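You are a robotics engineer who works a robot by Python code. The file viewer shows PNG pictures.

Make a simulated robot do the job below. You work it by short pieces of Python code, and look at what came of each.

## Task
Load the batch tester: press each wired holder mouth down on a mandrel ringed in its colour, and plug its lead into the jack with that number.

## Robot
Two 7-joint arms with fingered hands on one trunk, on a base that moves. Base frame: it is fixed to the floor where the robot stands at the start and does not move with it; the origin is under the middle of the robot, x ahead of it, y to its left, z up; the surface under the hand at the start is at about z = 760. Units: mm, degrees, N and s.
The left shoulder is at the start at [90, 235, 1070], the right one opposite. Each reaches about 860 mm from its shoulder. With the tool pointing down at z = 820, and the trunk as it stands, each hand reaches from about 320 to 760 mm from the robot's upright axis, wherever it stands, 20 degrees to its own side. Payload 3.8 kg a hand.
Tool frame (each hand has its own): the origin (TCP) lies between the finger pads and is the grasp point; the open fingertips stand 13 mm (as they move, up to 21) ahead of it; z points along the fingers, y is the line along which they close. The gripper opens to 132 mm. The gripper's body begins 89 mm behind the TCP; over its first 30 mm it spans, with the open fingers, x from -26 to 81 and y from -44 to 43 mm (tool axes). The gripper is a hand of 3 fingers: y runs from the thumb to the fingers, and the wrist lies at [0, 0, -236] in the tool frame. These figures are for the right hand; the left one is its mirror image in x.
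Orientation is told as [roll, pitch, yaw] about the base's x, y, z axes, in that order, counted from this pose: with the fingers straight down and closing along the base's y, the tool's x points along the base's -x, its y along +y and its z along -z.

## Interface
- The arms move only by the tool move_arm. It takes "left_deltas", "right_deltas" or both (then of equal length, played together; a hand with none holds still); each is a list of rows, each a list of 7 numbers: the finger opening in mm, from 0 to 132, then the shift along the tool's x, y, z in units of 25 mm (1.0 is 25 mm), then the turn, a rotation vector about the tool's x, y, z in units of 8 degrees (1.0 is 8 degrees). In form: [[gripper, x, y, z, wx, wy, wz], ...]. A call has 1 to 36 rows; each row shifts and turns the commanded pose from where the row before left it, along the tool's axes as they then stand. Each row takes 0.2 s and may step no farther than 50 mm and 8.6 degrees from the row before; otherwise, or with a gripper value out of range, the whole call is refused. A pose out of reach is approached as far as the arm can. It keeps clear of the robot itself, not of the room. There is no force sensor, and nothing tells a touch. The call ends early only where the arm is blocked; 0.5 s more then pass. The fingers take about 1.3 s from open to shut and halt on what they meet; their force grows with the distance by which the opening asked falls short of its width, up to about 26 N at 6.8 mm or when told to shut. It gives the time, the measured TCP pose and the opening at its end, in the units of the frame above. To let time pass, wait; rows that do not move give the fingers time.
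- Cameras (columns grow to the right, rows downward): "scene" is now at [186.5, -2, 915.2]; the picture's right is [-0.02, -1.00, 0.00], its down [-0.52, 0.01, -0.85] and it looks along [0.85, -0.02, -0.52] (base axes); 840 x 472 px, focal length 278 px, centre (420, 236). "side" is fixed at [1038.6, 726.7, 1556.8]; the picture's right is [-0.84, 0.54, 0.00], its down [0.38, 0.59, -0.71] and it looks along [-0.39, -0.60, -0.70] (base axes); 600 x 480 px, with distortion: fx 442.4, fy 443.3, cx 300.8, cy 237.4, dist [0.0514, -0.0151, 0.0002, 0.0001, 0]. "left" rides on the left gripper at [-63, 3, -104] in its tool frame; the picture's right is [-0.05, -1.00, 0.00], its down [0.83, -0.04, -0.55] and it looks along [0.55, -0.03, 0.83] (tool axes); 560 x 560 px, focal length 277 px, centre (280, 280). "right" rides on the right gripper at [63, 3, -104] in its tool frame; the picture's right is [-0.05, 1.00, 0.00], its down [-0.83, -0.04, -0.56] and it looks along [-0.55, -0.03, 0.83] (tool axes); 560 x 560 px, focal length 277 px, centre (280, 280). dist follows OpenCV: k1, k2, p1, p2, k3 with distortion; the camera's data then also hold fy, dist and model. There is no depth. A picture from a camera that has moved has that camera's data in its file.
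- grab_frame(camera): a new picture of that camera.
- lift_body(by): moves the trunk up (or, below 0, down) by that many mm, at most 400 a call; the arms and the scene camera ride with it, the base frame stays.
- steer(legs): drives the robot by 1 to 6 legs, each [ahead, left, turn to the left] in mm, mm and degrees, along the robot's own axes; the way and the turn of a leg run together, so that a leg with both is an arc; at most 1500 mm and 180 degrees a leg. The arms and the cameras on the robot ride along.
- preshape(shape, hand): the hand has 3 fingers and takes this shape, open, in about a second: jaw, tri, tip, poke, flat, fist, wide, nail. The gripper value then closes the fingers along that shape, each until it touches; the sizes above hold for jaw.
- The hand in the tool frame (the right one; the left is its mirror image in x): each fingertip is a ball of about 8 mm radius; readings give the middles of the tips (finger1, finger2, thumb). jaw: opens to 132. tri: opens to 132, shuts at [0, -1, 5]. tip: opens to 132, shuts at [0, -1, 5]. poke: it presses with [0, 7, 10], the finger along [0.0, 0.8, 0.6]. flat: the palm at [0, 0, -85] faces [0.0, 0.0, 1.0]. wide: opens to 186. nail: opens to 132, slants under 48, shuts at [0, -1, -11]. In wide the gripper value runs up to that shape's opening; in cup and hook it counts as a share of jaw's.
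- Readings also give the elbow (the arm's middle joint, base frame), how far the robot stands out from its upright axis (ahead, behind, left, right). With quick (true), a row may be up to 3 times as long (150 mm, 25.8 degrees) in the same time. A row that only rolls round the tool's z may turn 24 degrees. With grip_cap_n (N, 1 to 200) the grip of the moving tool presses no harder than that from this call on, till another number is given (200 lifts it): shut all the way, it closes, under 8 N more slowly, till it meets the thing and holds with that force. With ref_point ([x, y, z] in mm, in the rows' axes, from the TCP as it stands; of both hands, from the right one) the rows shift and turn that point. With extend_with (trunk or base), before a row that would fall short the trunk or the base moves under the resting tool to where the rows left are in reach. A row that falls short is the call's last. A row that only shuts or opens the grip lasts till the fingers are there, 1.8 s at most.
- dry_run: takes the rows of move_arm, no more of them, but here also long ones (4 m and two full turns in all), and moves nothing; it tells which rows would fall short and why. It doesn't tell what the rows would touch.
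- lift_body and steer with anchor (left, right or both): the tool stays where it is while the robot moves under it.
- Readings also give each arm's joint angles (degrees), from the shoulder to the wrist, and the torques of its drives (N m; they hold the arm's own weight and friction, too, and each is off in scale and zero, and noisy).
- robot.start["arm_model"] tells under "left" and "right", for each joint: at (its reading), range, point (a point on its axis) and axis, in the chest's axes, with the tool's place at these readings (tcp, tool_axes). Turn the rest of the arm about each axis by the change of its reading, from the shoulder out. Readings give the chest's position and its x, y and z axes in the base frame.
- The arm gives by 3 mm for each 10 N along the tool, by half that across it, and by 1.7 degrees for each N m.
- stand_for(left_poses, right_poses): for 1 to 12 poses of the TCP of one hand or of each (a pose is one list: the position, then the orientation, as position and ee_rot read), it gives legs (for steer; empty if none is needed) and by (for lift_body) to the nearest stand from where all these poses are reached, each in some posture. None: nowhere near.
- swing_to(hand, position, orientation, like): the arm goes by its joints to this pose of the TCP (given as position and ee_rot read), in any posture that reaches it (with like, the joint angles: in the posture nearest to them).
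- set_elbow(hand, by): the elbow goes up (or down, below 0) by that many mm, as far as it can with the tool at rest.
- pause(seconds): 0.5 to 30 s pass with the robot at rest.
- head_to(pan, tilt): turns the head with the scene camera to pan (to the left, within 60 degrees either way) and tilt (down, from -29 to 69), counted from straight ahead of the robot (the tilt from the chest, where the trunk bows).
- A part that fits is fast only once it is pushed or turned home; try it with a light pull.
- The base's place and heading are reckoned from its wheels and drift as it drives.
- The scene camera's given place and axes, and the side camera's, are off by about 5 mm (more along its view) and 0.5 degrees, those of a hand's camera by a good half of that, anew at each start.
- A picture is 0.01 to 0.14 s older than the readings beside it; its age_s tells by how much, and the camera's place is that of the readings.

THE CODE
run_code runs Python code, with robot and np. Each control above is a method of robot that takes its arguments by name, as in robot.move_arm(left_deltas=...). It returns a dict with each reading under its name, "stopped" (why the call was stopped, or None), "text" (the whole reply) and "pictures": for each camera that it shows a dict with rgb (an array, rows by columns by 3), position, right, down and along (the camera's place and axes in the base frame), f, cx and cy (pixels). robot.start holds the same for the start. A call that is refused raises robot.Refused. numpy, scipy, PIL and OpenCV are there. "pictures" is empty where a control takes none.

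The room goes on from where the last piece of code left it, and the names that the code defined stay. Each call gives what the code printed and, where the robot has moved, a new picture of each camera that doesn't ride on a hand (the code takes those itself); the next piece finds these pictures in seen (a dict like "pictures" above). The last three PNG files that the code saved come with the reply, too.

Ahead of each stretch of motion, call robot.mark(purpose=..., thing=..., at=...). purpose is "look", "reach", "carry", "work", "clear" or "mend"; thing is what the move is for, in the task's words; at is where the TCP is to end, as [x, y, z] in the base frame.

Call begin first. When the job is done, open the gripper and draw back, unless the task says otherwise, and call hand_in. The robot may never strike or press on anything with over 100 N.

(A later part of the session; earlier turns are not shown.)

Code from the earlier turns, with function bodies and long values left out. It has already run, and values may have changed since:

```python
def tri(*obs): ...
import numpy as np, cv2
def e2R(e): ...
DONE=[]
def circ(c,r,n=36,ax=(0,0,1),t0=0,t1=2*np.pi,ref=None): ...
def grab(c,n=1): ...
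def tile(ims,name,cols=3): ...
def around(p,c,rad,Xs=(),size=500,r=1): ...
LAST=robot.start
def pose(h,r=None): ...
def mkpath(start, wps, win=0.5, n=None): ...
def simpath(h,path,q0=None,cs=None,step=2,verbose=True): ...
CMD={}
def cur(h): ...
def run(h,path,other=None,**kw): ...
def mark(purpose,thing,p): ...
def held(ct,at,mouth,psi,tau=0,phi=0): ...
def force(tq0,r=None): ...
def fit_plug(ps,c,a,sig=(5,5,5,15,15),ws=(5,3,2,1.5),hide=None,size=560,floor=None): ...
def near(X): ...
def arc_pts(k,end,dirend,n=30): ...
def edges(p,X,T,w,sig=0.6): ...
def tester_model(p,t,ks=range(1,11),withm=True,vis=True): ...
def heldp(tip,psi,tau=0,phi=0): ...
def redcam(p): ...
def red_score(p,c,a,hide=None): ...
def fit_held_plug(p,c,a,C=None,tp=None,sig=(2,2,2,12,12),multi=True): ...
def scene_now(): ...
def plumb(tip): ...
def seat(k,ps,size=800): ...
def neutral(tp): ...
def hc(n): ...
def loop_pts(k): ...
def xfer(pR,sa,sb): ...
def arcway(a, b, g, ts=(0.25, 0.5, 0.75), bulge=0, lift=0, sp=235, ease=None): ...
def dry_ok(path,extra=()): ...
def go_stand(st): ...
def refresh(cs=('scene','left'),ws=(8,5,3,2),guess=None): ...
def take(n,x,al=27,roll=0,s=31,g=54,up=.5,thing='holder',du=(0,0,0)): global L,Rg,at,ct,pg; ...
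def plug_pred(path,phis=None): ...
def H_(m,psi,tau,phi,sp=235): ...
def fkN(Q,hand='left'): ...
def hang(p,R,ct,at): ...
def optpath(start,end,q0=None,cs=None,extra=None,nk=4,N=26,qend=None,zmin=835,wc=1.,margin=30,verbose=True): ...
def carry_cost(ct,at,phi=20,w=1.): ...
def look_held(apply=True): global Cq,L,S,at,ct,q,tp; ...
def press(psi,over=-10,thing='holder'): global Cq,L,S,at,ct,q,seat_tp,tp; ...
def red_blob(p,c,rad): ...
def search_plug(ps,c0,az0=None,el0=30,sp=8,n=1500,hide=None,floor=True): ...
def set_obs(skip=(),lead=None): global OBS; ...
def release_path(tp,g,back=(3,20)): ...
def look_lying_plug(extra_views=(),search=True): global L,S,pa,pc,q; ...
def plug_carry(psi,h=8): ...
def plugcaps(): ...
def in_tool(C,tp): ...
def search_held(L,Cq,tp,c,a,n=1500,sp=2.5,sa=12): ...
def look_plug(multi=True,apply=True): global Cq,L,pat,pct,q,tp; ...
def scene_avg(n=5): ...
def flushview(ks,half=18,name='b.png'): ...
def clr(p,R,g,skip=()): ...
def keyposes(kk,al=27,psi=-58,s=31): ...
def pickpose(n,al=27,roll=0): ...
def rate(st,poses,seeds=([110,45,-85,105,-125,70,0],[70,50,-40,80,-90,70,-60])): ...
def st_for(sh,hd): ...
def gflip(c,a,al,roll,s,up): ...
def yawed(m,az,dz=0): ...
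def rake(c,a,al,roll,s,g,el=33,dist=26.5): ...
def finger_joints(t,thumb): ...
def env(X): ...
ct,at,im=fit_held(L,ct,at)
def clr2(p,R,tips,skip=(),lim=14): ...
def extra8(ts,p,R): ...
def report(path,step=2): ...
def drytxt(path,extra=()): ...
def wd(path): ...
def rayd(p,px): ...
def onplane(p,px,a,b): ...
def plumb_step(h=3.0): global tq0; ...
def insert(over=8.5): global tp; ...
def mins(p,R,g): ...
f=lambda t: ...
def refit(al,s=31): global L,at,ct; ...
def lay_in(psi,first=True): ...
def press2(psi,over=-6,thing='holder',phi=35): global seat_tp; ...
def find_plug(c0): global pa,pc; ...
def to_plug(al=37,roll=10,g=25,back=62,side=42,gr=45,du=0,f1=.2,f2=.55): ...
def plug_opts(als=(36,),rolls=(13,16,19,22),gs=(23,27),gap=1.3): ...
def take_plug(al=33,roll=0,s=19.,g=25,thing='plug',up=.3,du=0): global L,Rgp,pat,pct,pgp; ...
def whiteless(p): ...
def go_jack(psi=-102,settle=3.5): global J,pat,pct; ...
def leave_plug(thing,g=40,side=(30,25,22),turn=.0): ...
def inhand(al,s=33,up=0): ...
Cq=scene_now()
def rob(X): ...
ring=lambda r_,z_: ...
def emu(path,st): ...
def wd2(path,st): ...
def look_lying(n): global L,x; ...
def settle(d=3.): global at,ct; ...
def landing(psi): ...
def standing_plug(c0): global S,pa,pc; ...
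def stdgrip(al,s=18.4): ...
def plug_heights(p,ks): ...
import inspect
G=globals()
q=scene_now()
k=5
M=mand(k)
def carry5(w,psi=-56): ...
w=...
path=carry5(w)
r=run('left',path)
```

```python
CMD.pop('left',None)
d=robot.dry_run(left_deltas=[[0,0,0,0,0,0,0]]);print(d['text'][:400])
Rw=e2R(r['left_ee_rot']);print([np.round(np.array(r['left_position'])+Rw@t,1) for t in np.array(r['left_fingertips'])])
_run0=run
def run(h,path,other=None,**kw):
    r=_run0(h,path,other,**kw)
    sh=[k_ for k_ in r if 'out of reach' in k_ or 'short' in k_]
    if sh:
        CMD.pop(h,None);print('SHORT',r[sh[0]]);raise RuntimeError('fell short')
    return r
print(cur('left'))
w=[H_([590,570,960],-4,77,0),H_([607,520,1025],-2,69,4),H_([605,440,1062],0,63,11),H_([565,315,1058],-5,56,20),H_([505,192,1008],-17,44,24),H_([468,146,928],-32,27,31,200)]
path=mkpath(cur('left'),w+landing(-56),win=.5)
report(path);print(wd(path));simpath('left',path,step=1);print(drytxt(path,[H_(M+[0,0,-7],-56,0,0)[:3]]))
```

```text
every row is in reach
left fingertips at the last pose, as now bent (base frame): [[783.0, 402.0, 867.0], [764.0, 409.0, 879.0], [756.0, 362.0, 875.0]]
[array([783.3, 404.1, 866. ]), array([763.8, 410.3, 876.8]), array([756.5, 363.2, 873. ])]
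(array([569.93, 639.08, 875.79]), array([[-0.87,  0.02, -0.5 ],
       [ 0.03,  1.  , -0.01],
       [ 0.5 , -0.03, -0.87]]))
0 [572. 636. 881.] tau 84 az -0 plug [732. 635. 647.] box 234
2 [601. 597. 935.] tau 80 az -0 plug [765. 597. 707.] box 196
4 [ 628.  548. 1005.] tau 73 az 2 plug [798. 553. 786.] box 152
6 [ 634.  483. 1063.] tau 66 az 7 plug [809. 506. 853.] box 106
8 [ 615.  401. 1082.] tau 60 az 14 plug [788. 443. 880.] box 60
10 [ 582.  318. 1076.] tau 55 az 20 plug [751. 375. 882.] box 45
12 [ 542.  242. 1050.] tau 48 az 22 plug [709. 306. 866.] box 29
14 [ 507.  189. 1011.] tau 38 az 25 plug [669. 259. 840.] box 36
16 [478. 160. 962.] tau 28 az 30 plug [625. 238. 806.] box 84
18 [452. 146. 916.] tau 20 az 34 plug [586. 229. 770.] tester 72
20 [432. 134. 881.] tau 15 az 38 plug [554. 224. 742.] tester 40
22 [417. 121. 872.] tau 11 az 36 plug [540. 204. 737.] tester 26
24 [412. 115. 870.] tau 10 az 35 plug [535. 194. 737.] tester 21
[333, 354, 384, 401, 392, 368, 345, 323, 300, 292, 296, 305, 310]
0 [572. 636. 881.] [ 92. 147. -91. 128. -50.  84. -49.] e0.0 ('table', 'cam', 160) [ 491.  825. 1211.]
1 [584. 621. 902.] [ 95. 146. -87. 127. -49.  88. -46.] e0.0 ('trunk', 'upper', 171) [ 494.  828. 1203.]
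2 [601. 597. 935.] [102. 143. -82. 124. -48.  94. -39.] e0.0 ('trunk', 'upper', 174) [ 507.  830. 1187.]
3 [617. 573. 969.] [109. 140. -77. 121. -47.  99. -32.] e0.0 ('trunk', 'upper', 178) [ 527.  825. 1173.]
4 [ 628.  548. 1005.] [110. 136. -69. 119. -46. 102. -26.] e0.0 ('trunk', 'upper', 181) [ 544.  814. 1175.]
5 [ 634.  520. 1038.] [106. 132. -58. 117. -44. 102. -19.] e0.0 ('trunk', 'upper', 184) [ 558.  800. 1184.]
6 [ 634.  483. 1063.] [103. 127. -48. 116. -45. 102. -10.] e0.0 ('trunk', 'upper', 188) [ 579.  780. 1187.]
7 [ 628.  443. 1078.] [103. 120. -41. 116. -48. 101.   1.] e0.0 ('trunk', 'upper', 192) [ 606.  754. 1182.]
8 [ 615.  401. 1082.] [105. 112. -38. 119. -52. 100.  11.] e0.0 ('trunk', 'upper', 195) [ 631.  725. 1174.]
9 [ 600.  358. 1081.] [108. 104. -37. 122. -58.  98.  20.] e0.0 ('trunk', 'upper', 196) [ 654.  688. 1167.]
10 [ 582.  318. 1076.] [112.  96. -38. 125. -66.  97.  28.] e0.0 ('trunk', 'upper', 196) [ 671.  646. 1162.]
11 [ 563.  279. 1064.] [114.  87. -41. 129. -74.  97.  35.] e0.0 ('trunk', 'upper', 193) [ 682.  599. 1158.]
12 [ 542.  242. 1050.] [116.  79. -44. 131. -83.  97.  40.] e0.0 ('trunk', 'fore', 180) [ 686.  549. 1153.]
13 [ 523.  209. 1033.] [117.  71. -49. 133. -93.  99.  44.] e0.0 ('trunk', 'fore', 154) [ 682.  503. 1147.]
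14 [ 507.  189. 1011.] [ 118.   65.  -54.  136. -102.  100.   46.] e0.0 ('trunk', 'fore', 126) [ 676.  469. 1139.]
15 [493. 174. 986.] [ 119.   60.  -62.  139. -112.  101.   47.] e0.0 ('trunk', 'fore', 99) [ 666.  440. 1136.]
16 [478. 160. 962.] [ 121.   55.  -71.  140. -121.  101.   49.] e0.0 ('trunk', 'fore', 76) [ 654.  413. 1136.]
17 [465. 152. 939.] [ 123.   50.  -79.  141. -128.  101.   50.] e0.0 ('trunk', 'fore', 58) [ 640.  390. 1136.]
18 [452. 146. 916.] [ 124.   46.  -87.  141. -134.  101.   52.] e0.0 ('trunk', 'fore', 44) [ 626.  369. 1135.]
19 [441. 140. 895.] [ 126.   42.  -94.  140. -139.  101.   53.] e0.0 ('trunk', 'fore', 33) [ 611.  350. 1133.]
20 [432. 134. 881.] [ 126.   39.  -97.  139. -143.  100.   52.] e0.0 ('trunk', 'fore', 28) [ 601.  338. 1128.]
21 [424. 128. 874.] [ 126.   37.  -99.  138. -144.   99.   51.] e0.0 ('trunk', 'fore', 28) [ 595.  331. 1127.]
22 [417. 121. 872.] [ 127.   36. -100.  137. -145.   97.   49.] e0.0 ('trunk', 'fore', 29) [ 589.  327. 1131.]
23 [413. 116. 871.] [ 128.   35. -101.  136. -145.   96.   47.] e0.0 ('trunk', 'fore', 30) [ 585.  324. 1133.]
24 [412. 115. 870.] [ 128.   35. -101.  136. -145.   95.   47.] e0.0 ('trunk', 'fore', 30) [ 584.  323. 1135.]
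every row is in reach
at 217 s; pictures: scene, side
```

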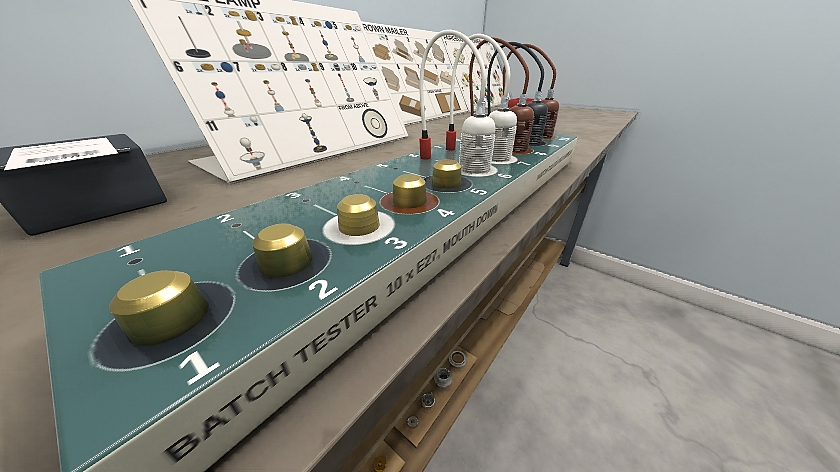

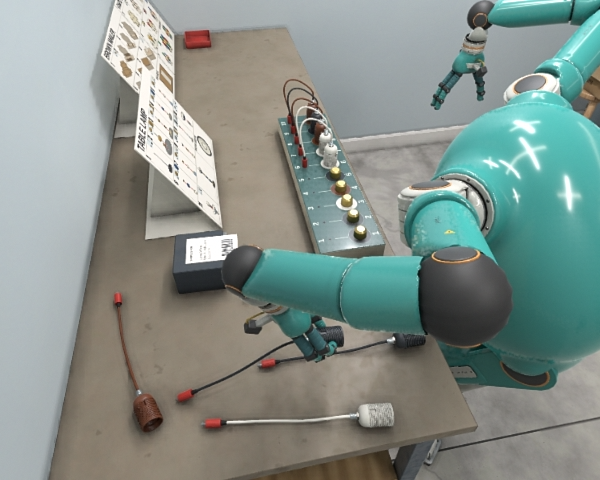

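```python
w=[H_([578,580,930],-5,80,0),H_([605,520,1020],-2,70,4),H_([605,440,1062],0,63,11),H_([565,315,1058],-5,56,20),H_([505,192,1008],-17,44,24),H_([468,146,928],-32,27,31,200)]
p_,R_=cur('left');CMD['left']=(p_+[1,0,1.0],R_)
path=mkpath(cur('left'),w+landing(-56),win=.5);report(path[:8]);dry_ok(path)
mark('carry','black holder to mandrel 5',held(ct,at,M+[0,0,1],-56)[0]);r=run('left',path);print(r['left_fingertips'])
look_held();tq0=np.array(LAST['left_joint torques'])
```

```text
0 [574. 635. 881.] tau 84 az -0 plug [733. 634. 647.] box 233
2 [602. 591. 931.] tau 81 az 0 plug [765. 591. 702.] box 190
4 [ 626.  543. 1002.] tau 74 az 3 plug [795. 550. 782.] box 149
6 [ 633.  480. 1062.] tau 66 az 8 plug [808. 503. 851.] box 103
25 rows: every row is in reach
t 222.8 stopped None | tcp [413.42 114.81 869.69] z [ 0.4  -0.72 -0.57] grip 30.3 q [129.3, 35.5, -101.3, 136.2, -144.0, 94.9, 47.3] elb [ 582.  325. 1137.]
   off cmd [ 1.6  -0.09 -0.64] 0.10 deg
[[-11.2, 23.8, 4.6], [11.8, 21.9, 5.4], [-0.3, -24.3, 4.3]]
held change [-0.73 -0.29  0.23  2.23 -0.17] sd [0.48 0.08 0.56 0.29 0.15] -> [22.9  -0.66 25.48] [-0.79  0.02 -0.61] alpha 37.4 mid [-0.92 -0.09  7.26]
locate n 176 true-cmd [ 3.64  1.32  0.4  -0.15 -0.09 -0.02] pic-cmd [2.74 0.68 0.16] sd [0.36 0.34 0.16]
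mouth-M [ 8.46  4.6  28.46] axis [0.12 0.14 0.98]
at 223 s; pictures: scene, side, a.png, b.png
```

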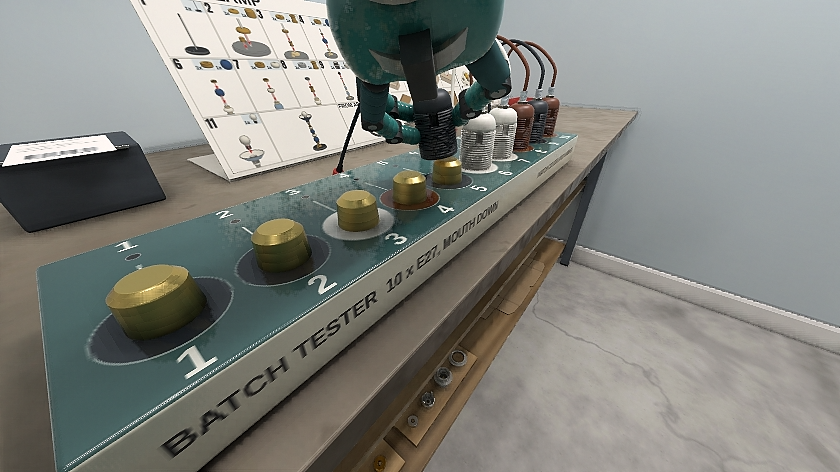

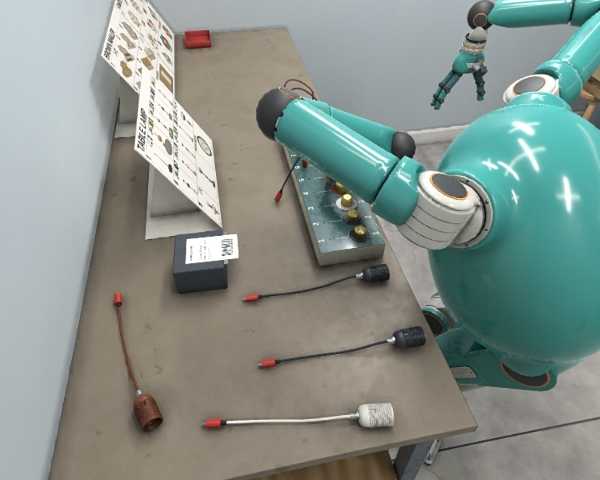

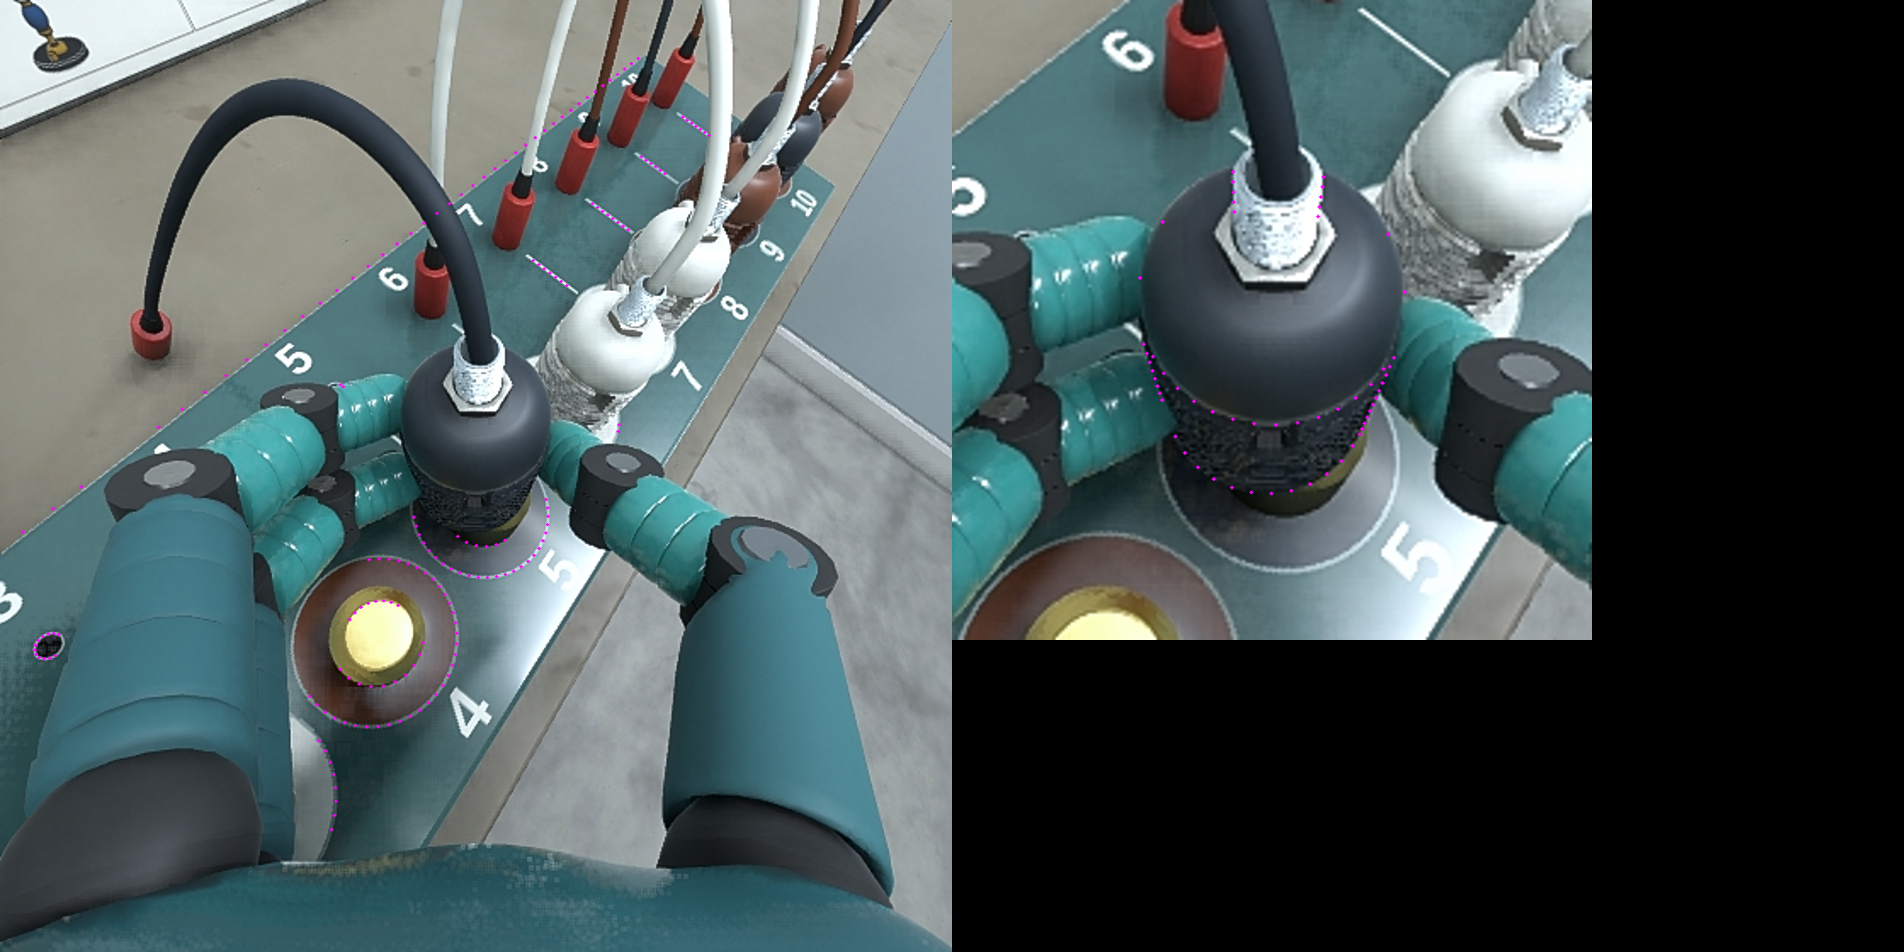

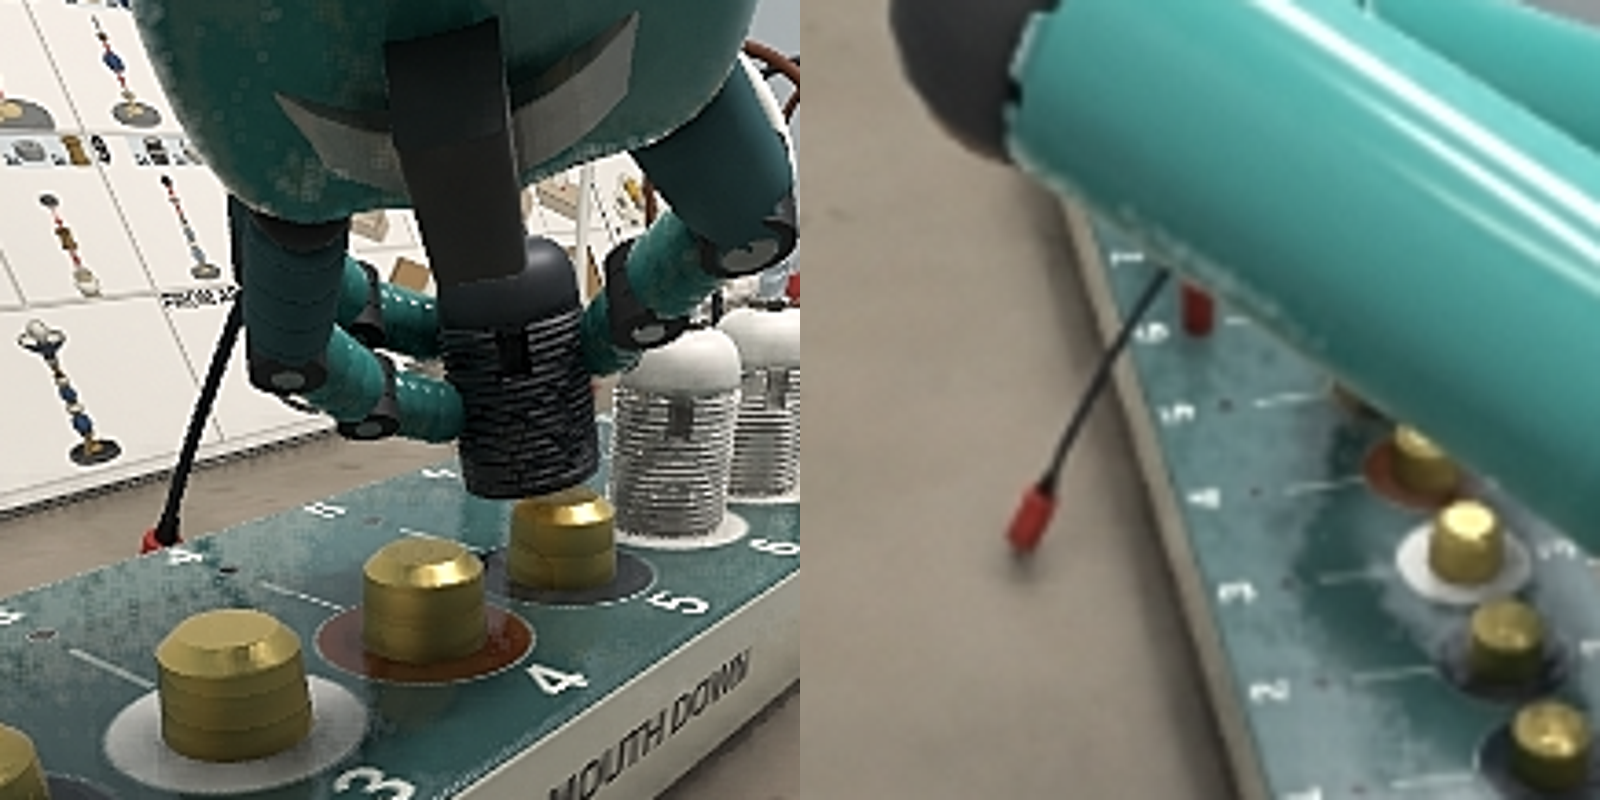

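```python
press2(-56,-7,'black holder onto mandrel 5')
q_seat=q;S=grab('side',4)
```

```text
10 rows: every row is in reach
t 225.1 stopped None | tcp [400.62 105.98 843.39] z [ 0.45 -0.66 -0.6 ] grip 30.9 q [129.4, 28.2, -103.0, 129.2, -139.3, 95.7, 40.4] elb [ 554.  299. 1127.]
   off cmd [-2.53 -1.23  7.31] 0.73 deg
force [ 1.44  0.41 15.07] [[-12.8, 24.3, 5.8], [11.8, 21.9, 5.4], [-0.1, -22.5, 2.5]]
held change [-0.48  0.6  -0.3  -0.58 -0.03] sd [0.53 0.08 0.62 0.3  0.16] -> [22.61 -0.07 24.94] [-0.8   0.02 -0.6 ] alpha 36.8 mid [-1.4   0.51  6.96]
locate n 179 true-cmd [-0.04 -0.24 -0.11 -0.49 -0.01  0.34] pic-cmd [-1.69 -0.43 -0.51] sd [0.25 0.32 0.18]
mouth-M [0.34 0.03 1.51] axis [0.01 0.   1.  ]
seat 5 [0.38 0.34 2.91] [0.11 0.17 0.72]
at 225 s; pictures: scene, side, a.png, b.png, c.png
```

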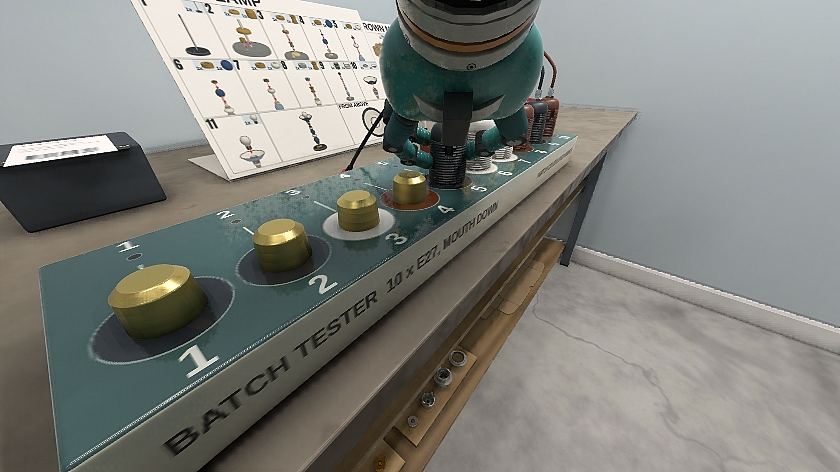

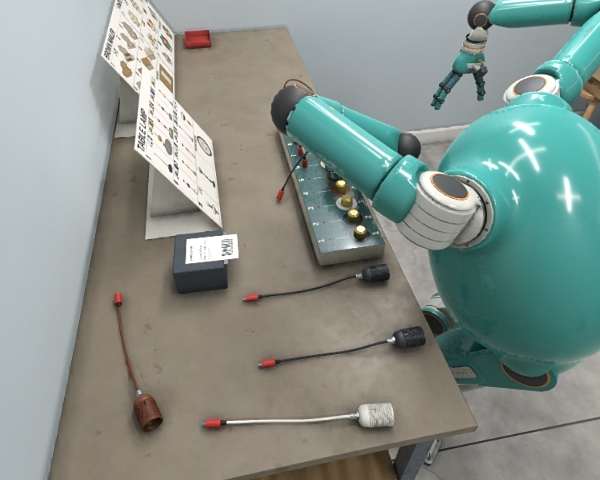

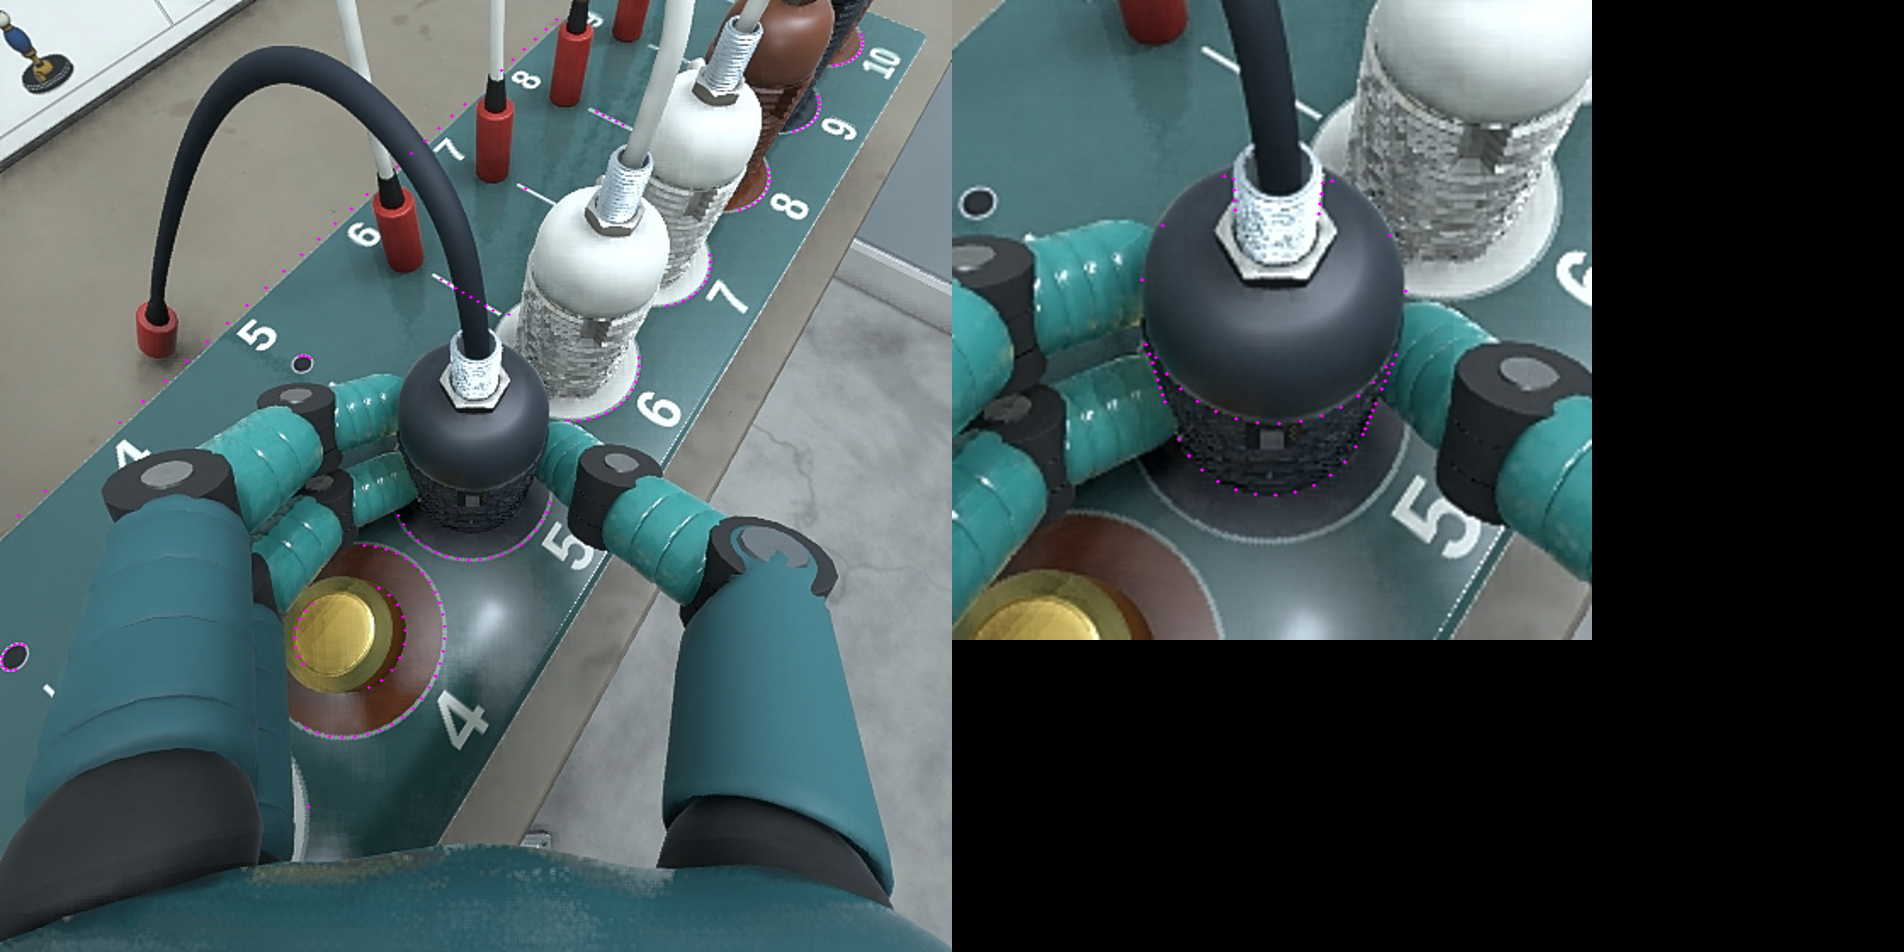

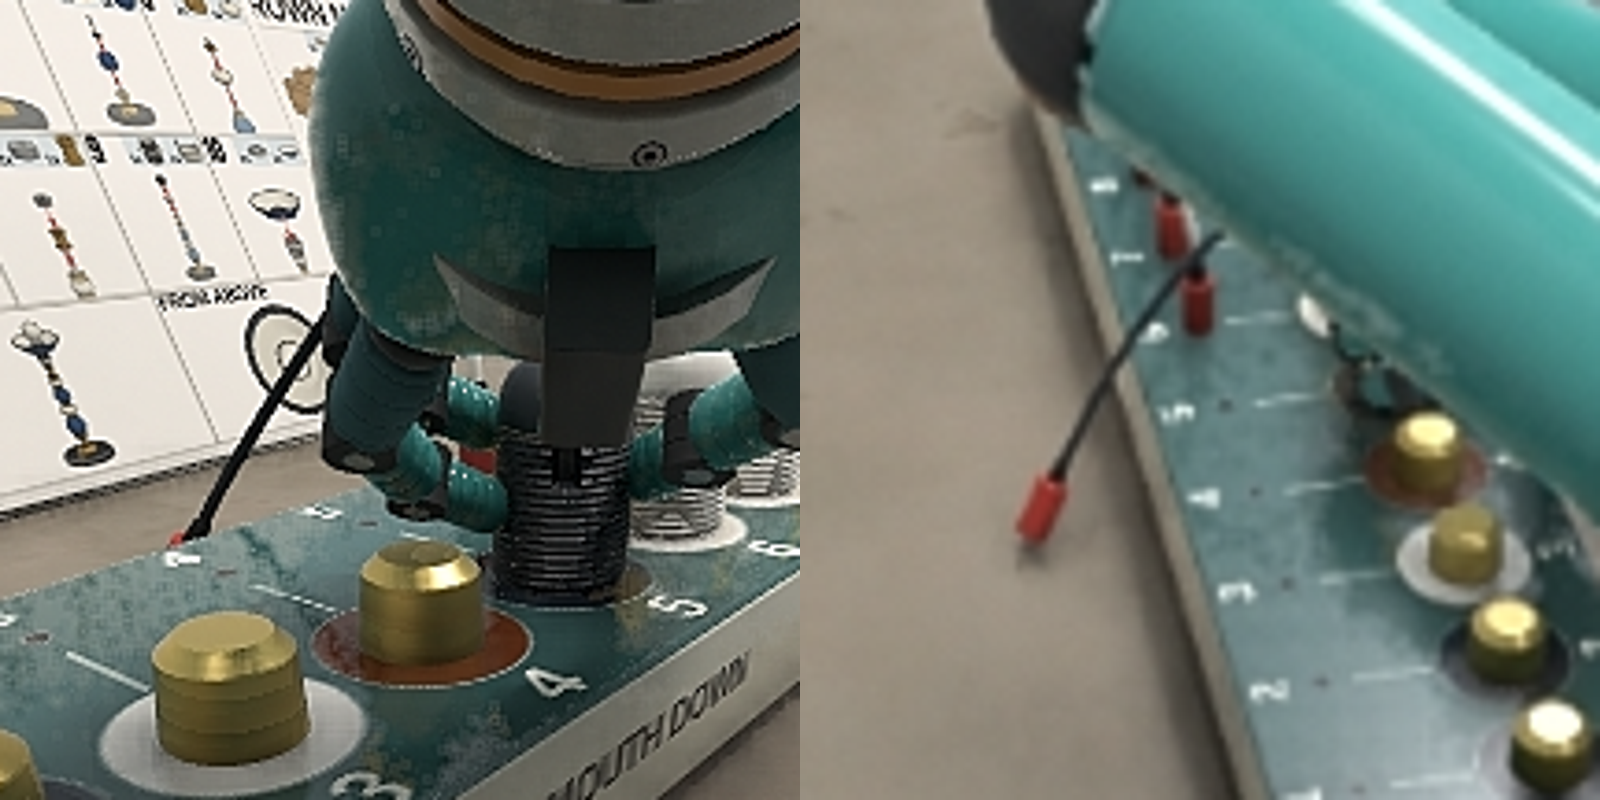

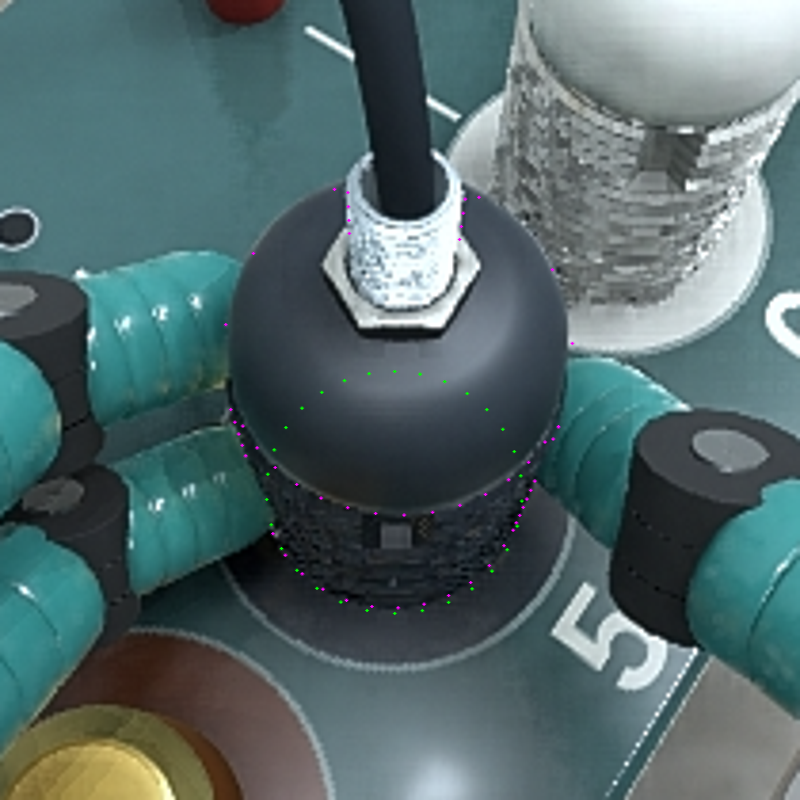

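```python
Sc=scene_avg()
ims=[around(Sc,M+[0,0,8],32,[circ(M,19.3,36)[0]],800),around(Sc,M+[0,0,8],32,[],800)]
tile([np.clip((i/255.)**.6*255,0,255).astype(np.uint8) for i in ims],'a.png')
print(seat(5,[Cq])[0].shape)
c0=tri((q,(157/1.7,335/1.7)),(S,(279.5,195))) if False else None
pc,pa=search_plug([q,S],np.array([565,125,780.]),-160,50,10,1500,floor=False);pc,pa,ims=fit_plug([q,S],pc,pa,ws=(2,1.5));tile(ims,'b.png');print(pc,pa,'boot',pc+35*pa-M)
```

```text
seat 5 [0.22 0.09 2.66] [0.32 0.43 0.35]
(800, 800, 3)
[(np.float64(42.2), [565.0, 118.0, 778.0, -150.0, 58.0]), (np.float64(42.2), [565.0, 118.0, 778.0, -150.0, 58.0]), (np.float64(42.2), [565.0, 118.0, 778.0, -150.0, 58.0])]
plug mid [564.14 117.81 779.3 ] axis [-0.47 -0.25  0.85] az -152 el 58 tip [574.21 123.16 761.19] sd [0.44 0.16 0.45 0.76 0.87]
[570.26 121.06 768.3 ] [-0.47 -0.25  0.85] boot [147.18  10.41 -11.48]
at 225 s; pictures: a.png, b.png
```

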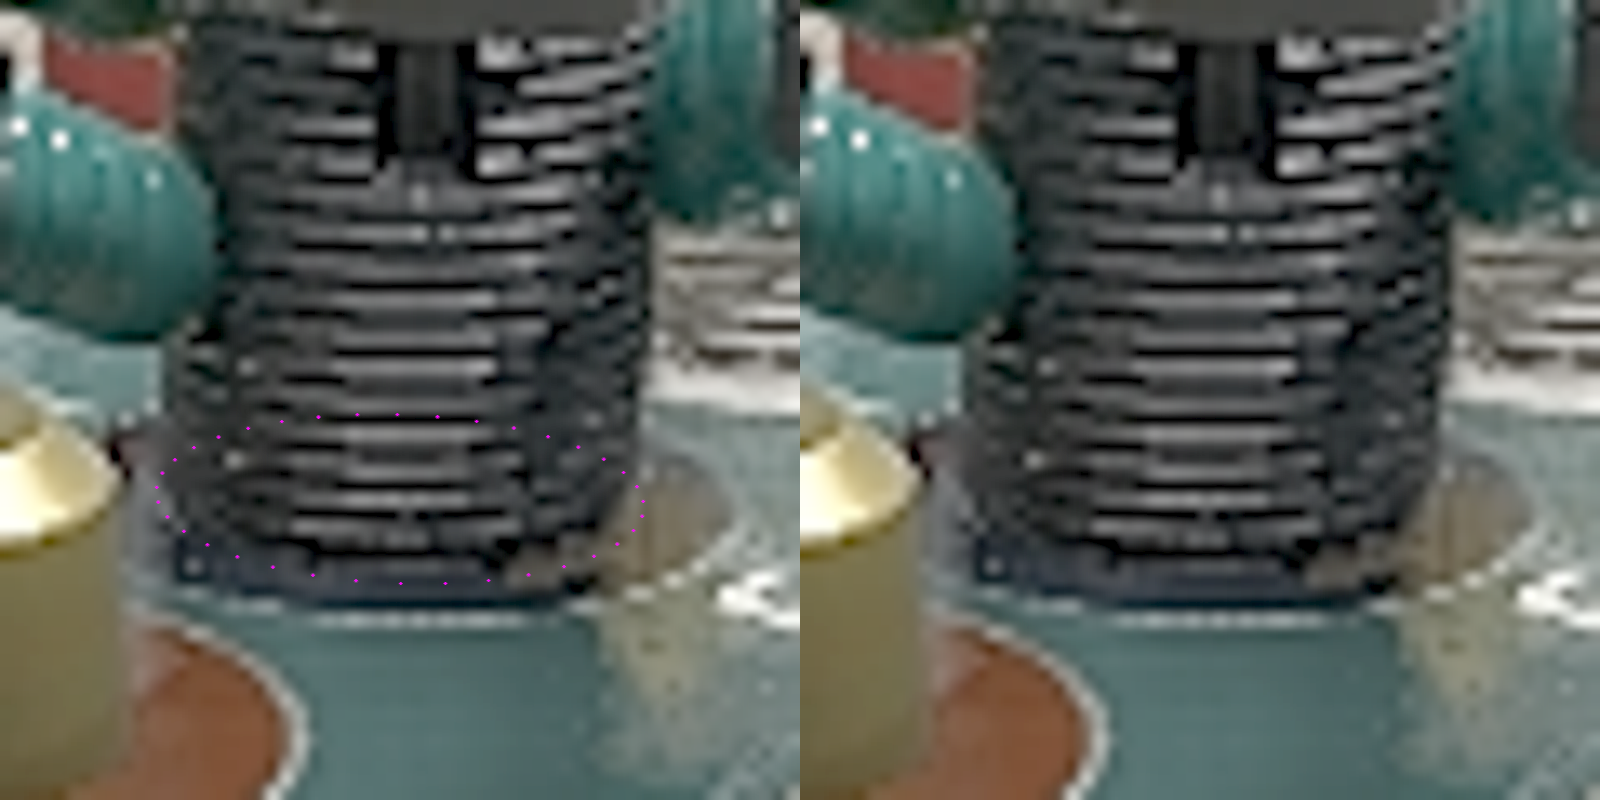

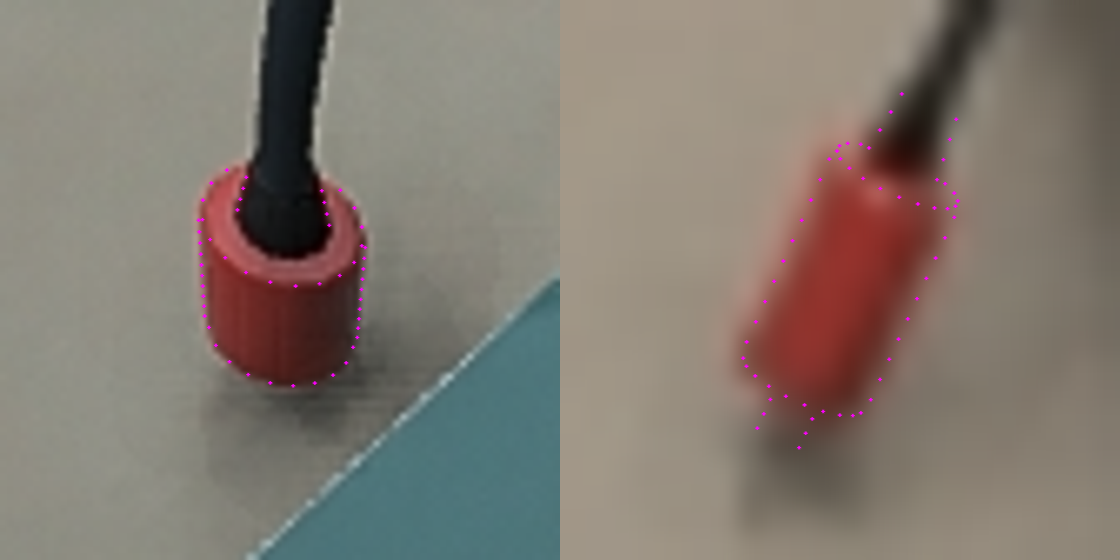

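```python
ims=seat(6,[q])+seat(7,[q]);tile(ims,'a.png')
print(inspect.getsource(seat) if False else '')
DONE.append(5) if 5 not in DONE else None
set_obs(lead=(k,pc+34*pa))
plug_opts((36,),(-20,-14,-8,0),(23,27))
```

```text
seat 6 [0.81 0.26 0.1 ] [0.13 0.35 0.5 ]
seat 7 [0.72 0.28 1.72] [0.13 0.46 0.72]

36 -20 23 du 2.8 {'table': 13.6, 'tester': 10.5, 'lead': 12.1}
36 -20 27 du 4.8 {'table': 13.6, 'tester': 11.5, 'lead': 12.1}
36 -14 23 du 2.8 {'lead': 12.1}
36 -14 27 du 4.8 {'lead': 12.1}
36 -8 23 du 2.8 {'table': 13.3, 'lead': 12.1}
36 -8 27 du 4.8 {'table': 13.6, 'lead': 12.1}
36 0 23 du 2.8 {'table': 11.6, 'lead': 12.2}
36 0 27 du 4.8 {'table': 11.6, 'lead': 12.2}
at 225 s; pictures: a.png
```

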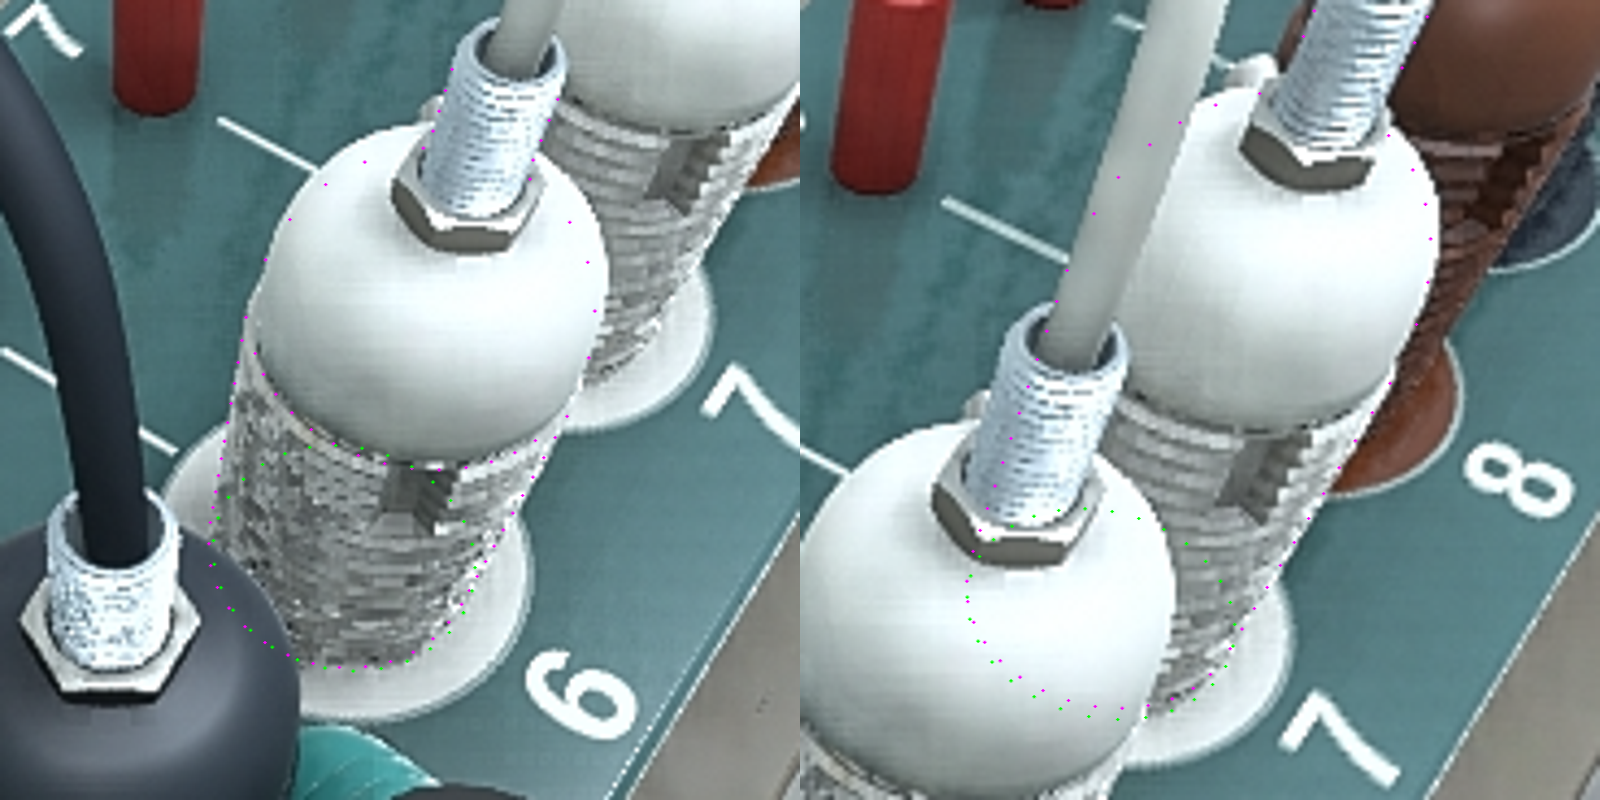

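```python
z0=pose('left')[0].copy();p0,Rc=cur('left')
mark('work','black holder onto mandrel 5',seat_tp[0])
r=run('left',[(p0-[0,0,2],Rc,0),(p0-[0,0,3.5],Rc,0)]);print('force',force(tq0),'moved',pose('left')[0]-z0,r['left_fingertips'])
Sc2=scene_avg()
ims=[around(Sc,M+[0,0,8],32,[circ(M,19.3,36)[0]],800),around(Sc2,M+[0,0,8],32,[circ(M,19.3,36)[0]],800)]
tile([np.clip((i/255.)**.6*255,0,255).astype(np.uint8) for i in ims],'a.png')
```

```text
t 225.7 stopped None | tcp [400.6  105.76 842.89] z [ 0.45 -0.66 -0.59] grip 31.3 q [129.2, 28.0, -103.2, 129.1, -139.7, 96.0, 40.6] elb [ 552.  297. 1125.]
   off cmd [-2.55 -1.45 10.31] 0.99 deg
force [ 2.03  2.23 23.64] moved [-0.02 -0.22 -0.5 ] [[-12.8, 24.3, 5.8], [11.8, 21.9, 5.4], [-0.1, -22.5, 2.5]]
at 226 s; pictures: scene, side, a.png
```

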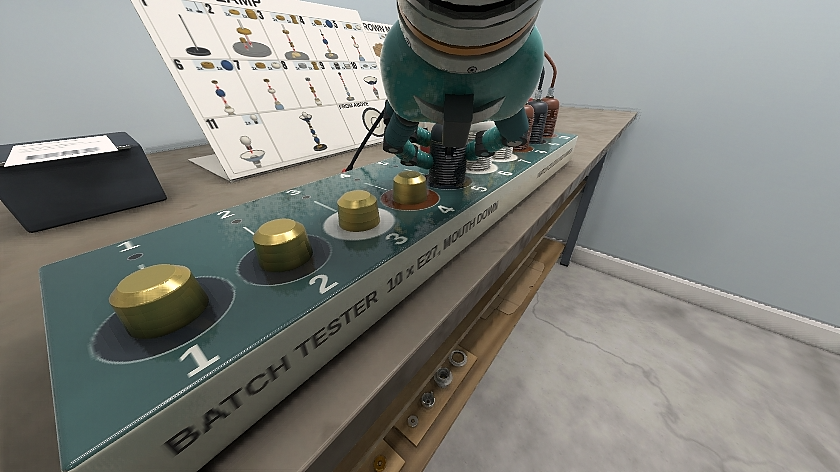

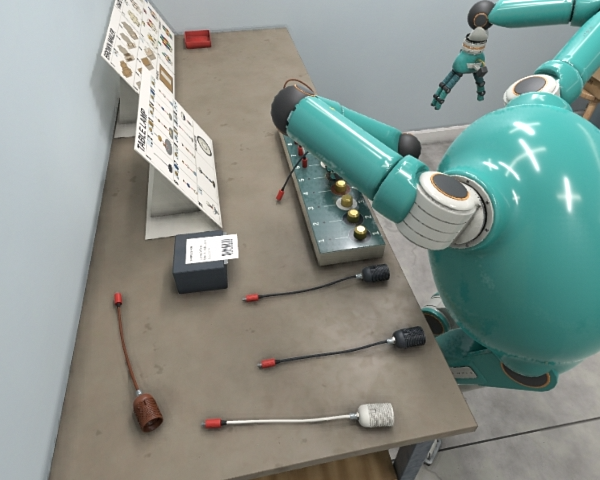

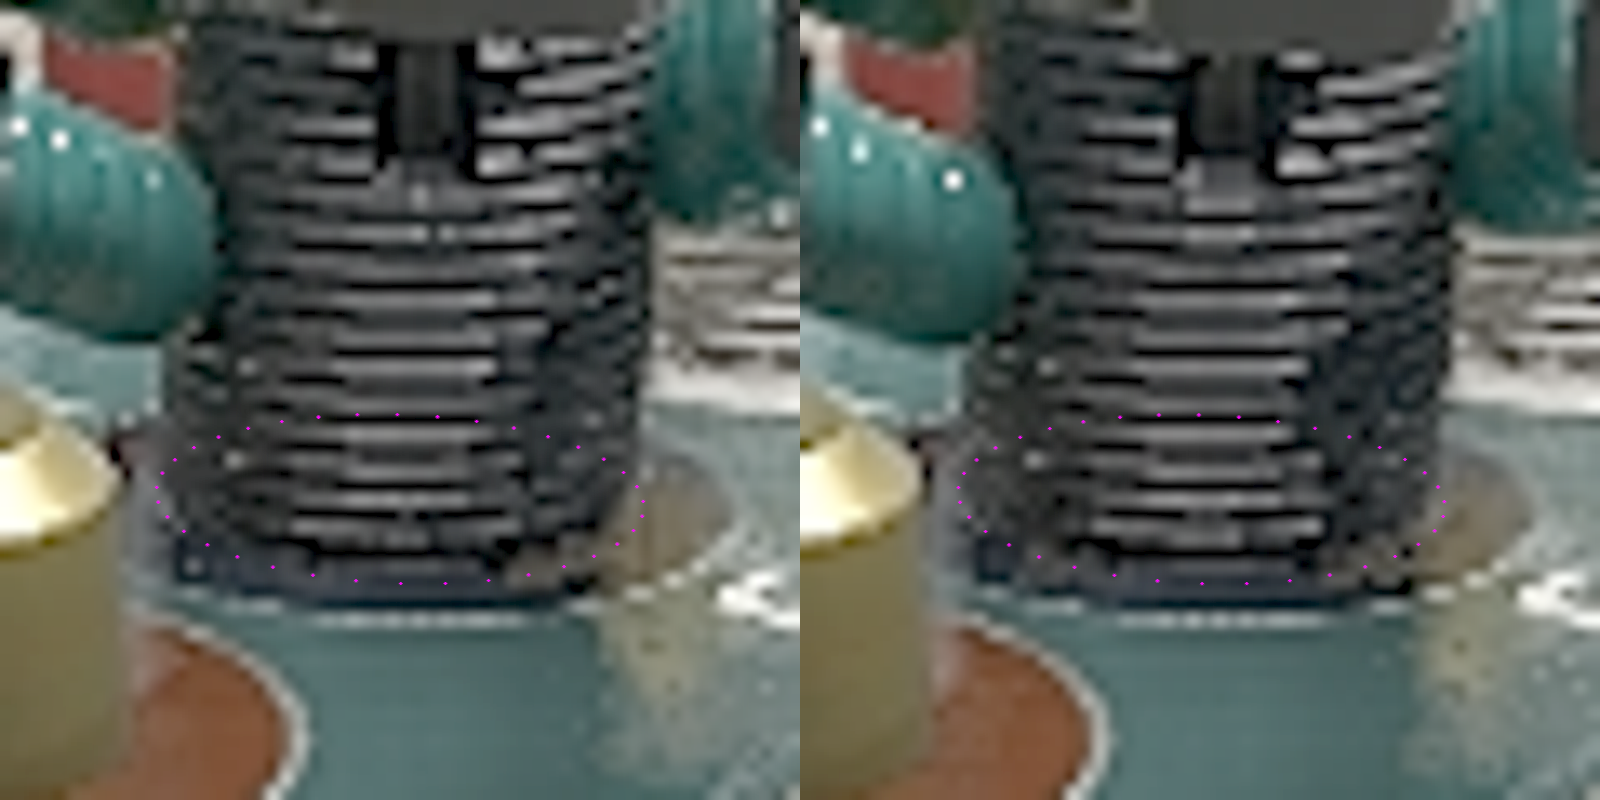

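```python
path1,whole,pgp,Rgp=to_plug(36,-14,25,side=45,f1=.18,f2=.52,du=2)
print(wd(whole),np.round(pgp),np.round(Rgp[:,2],2));simpath('left',whole,step=2);print(drytxt(path1+whole,[(pgp,Rgp,25)]))
for p,R,g in whole: print(np.round(p),np.round(R[:,2],2),round(g),{k_:v[0] for k_,v in clr(p,R,g).items()})
```

```text
hand clearance {'m4': (10.6, 0, [21, 34, -14]), 'm5': (3.9, 0, [-12, 31, 5])}
[336, 308, 271, 278, 310, 358, 411, 454] [564. 116. 789.] [-0.22 -0.34 -0.92]
1 [401. 112. 858.] [ 131.   31. -102.  132. -138.   94.   38.] e0.0 ('trunk', 'fore', 31) [ 561.  308. 1143.]
3 [407. 144. 885.] [ 136.   41. -102.  142. -136.   86.   29.] e0.0 ('trunk', 'fore', 29) [ 591.  351. 1183.]
5 [436. 158. 897.] [ 169.   40. -137.  144. -147.   46.   38.] e1.5 ('trunk', 'fore', 70) [ 516.  409. 1323.]
7 [470. 165. 903.] [ 162.   62. -133.  141. -135.   36.   -7.] e0.0 ('trunk', 'fore', 124) [ 608.  486. 1282.]
9 [511. 171. 892.] [ 157.   72. -133.  132. -106.   27.  -58.] e0.1 ('tester', 'hand', 140) [ 639.  528. 1251.]
11 [553. 177. 878.] [ 146.   78. -122.  121.  -75.   35. -108.] e0.1 ('tester', 'hand', 141) [ 663.  546. 1210.]
13 [574. 155. 857.] [ 138.   73. -116.  109.  -64.   41. -129.] e0.0 ('tester', 'hand', 136) [ 668.  512. 1189.]
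15 [577. 137. 845.] [ 135.   69. -114.  104.  -62.   43. -134.] e0.0 ('tester', 'hand', 129) [ 667.  489. 1180.]
every row is in reach
[403. 108. 847.] [ 0.44 -0.66 -0.61] 45 {'m4': 11.7, 'm5': 3.9}
[401. 112. 858.] [ 0.43 -0.66 -0.61] 45 {'m5': 4.4}
[402. 126. 873.] [ 0.39 -0.68 -0.63] 45 {'m5': 8.1}
[407. 144. 885.] [ 0.32 -0.69 -0.65] 45 {}
[420. 155. 893.] [ 0.25 -0.69 -0.68] 31 {}
[436. 158. 897.] [ 0.18 -0.68 -0.71] 31 {}
[452. 162. 900.] [ 0.11 -0.66 -0.74] 31 {}
[470. 165. 903.] [ 0.04 -0.64 -0.77] 31 {}
[489. 169. 899.] [-0.02 -0.6  -0.8 ] 25 {}
[511. 171. 892.] [-0.07 -0.56 -0.83] 25 {}
[532. 174. 885.] [-0.12 -0.51 -0.85] 25 {}
[553. 177. 878.] [-0.16 -0.45 -0.88] 25 {}
[568. 172. 869.] [-0.19 -0.4  -0.9 ] 25 {}
[574. 155. 857.] [-0.21 -0.36 -0.91] 25 {}
[577. 141. 847.] [-0.22 -0.34 -0.91] 25 {}
[577. 137. 845.] [-0.22 -0.34 -0.92] 25 {}
at 226 s; pictures: scene, side
```

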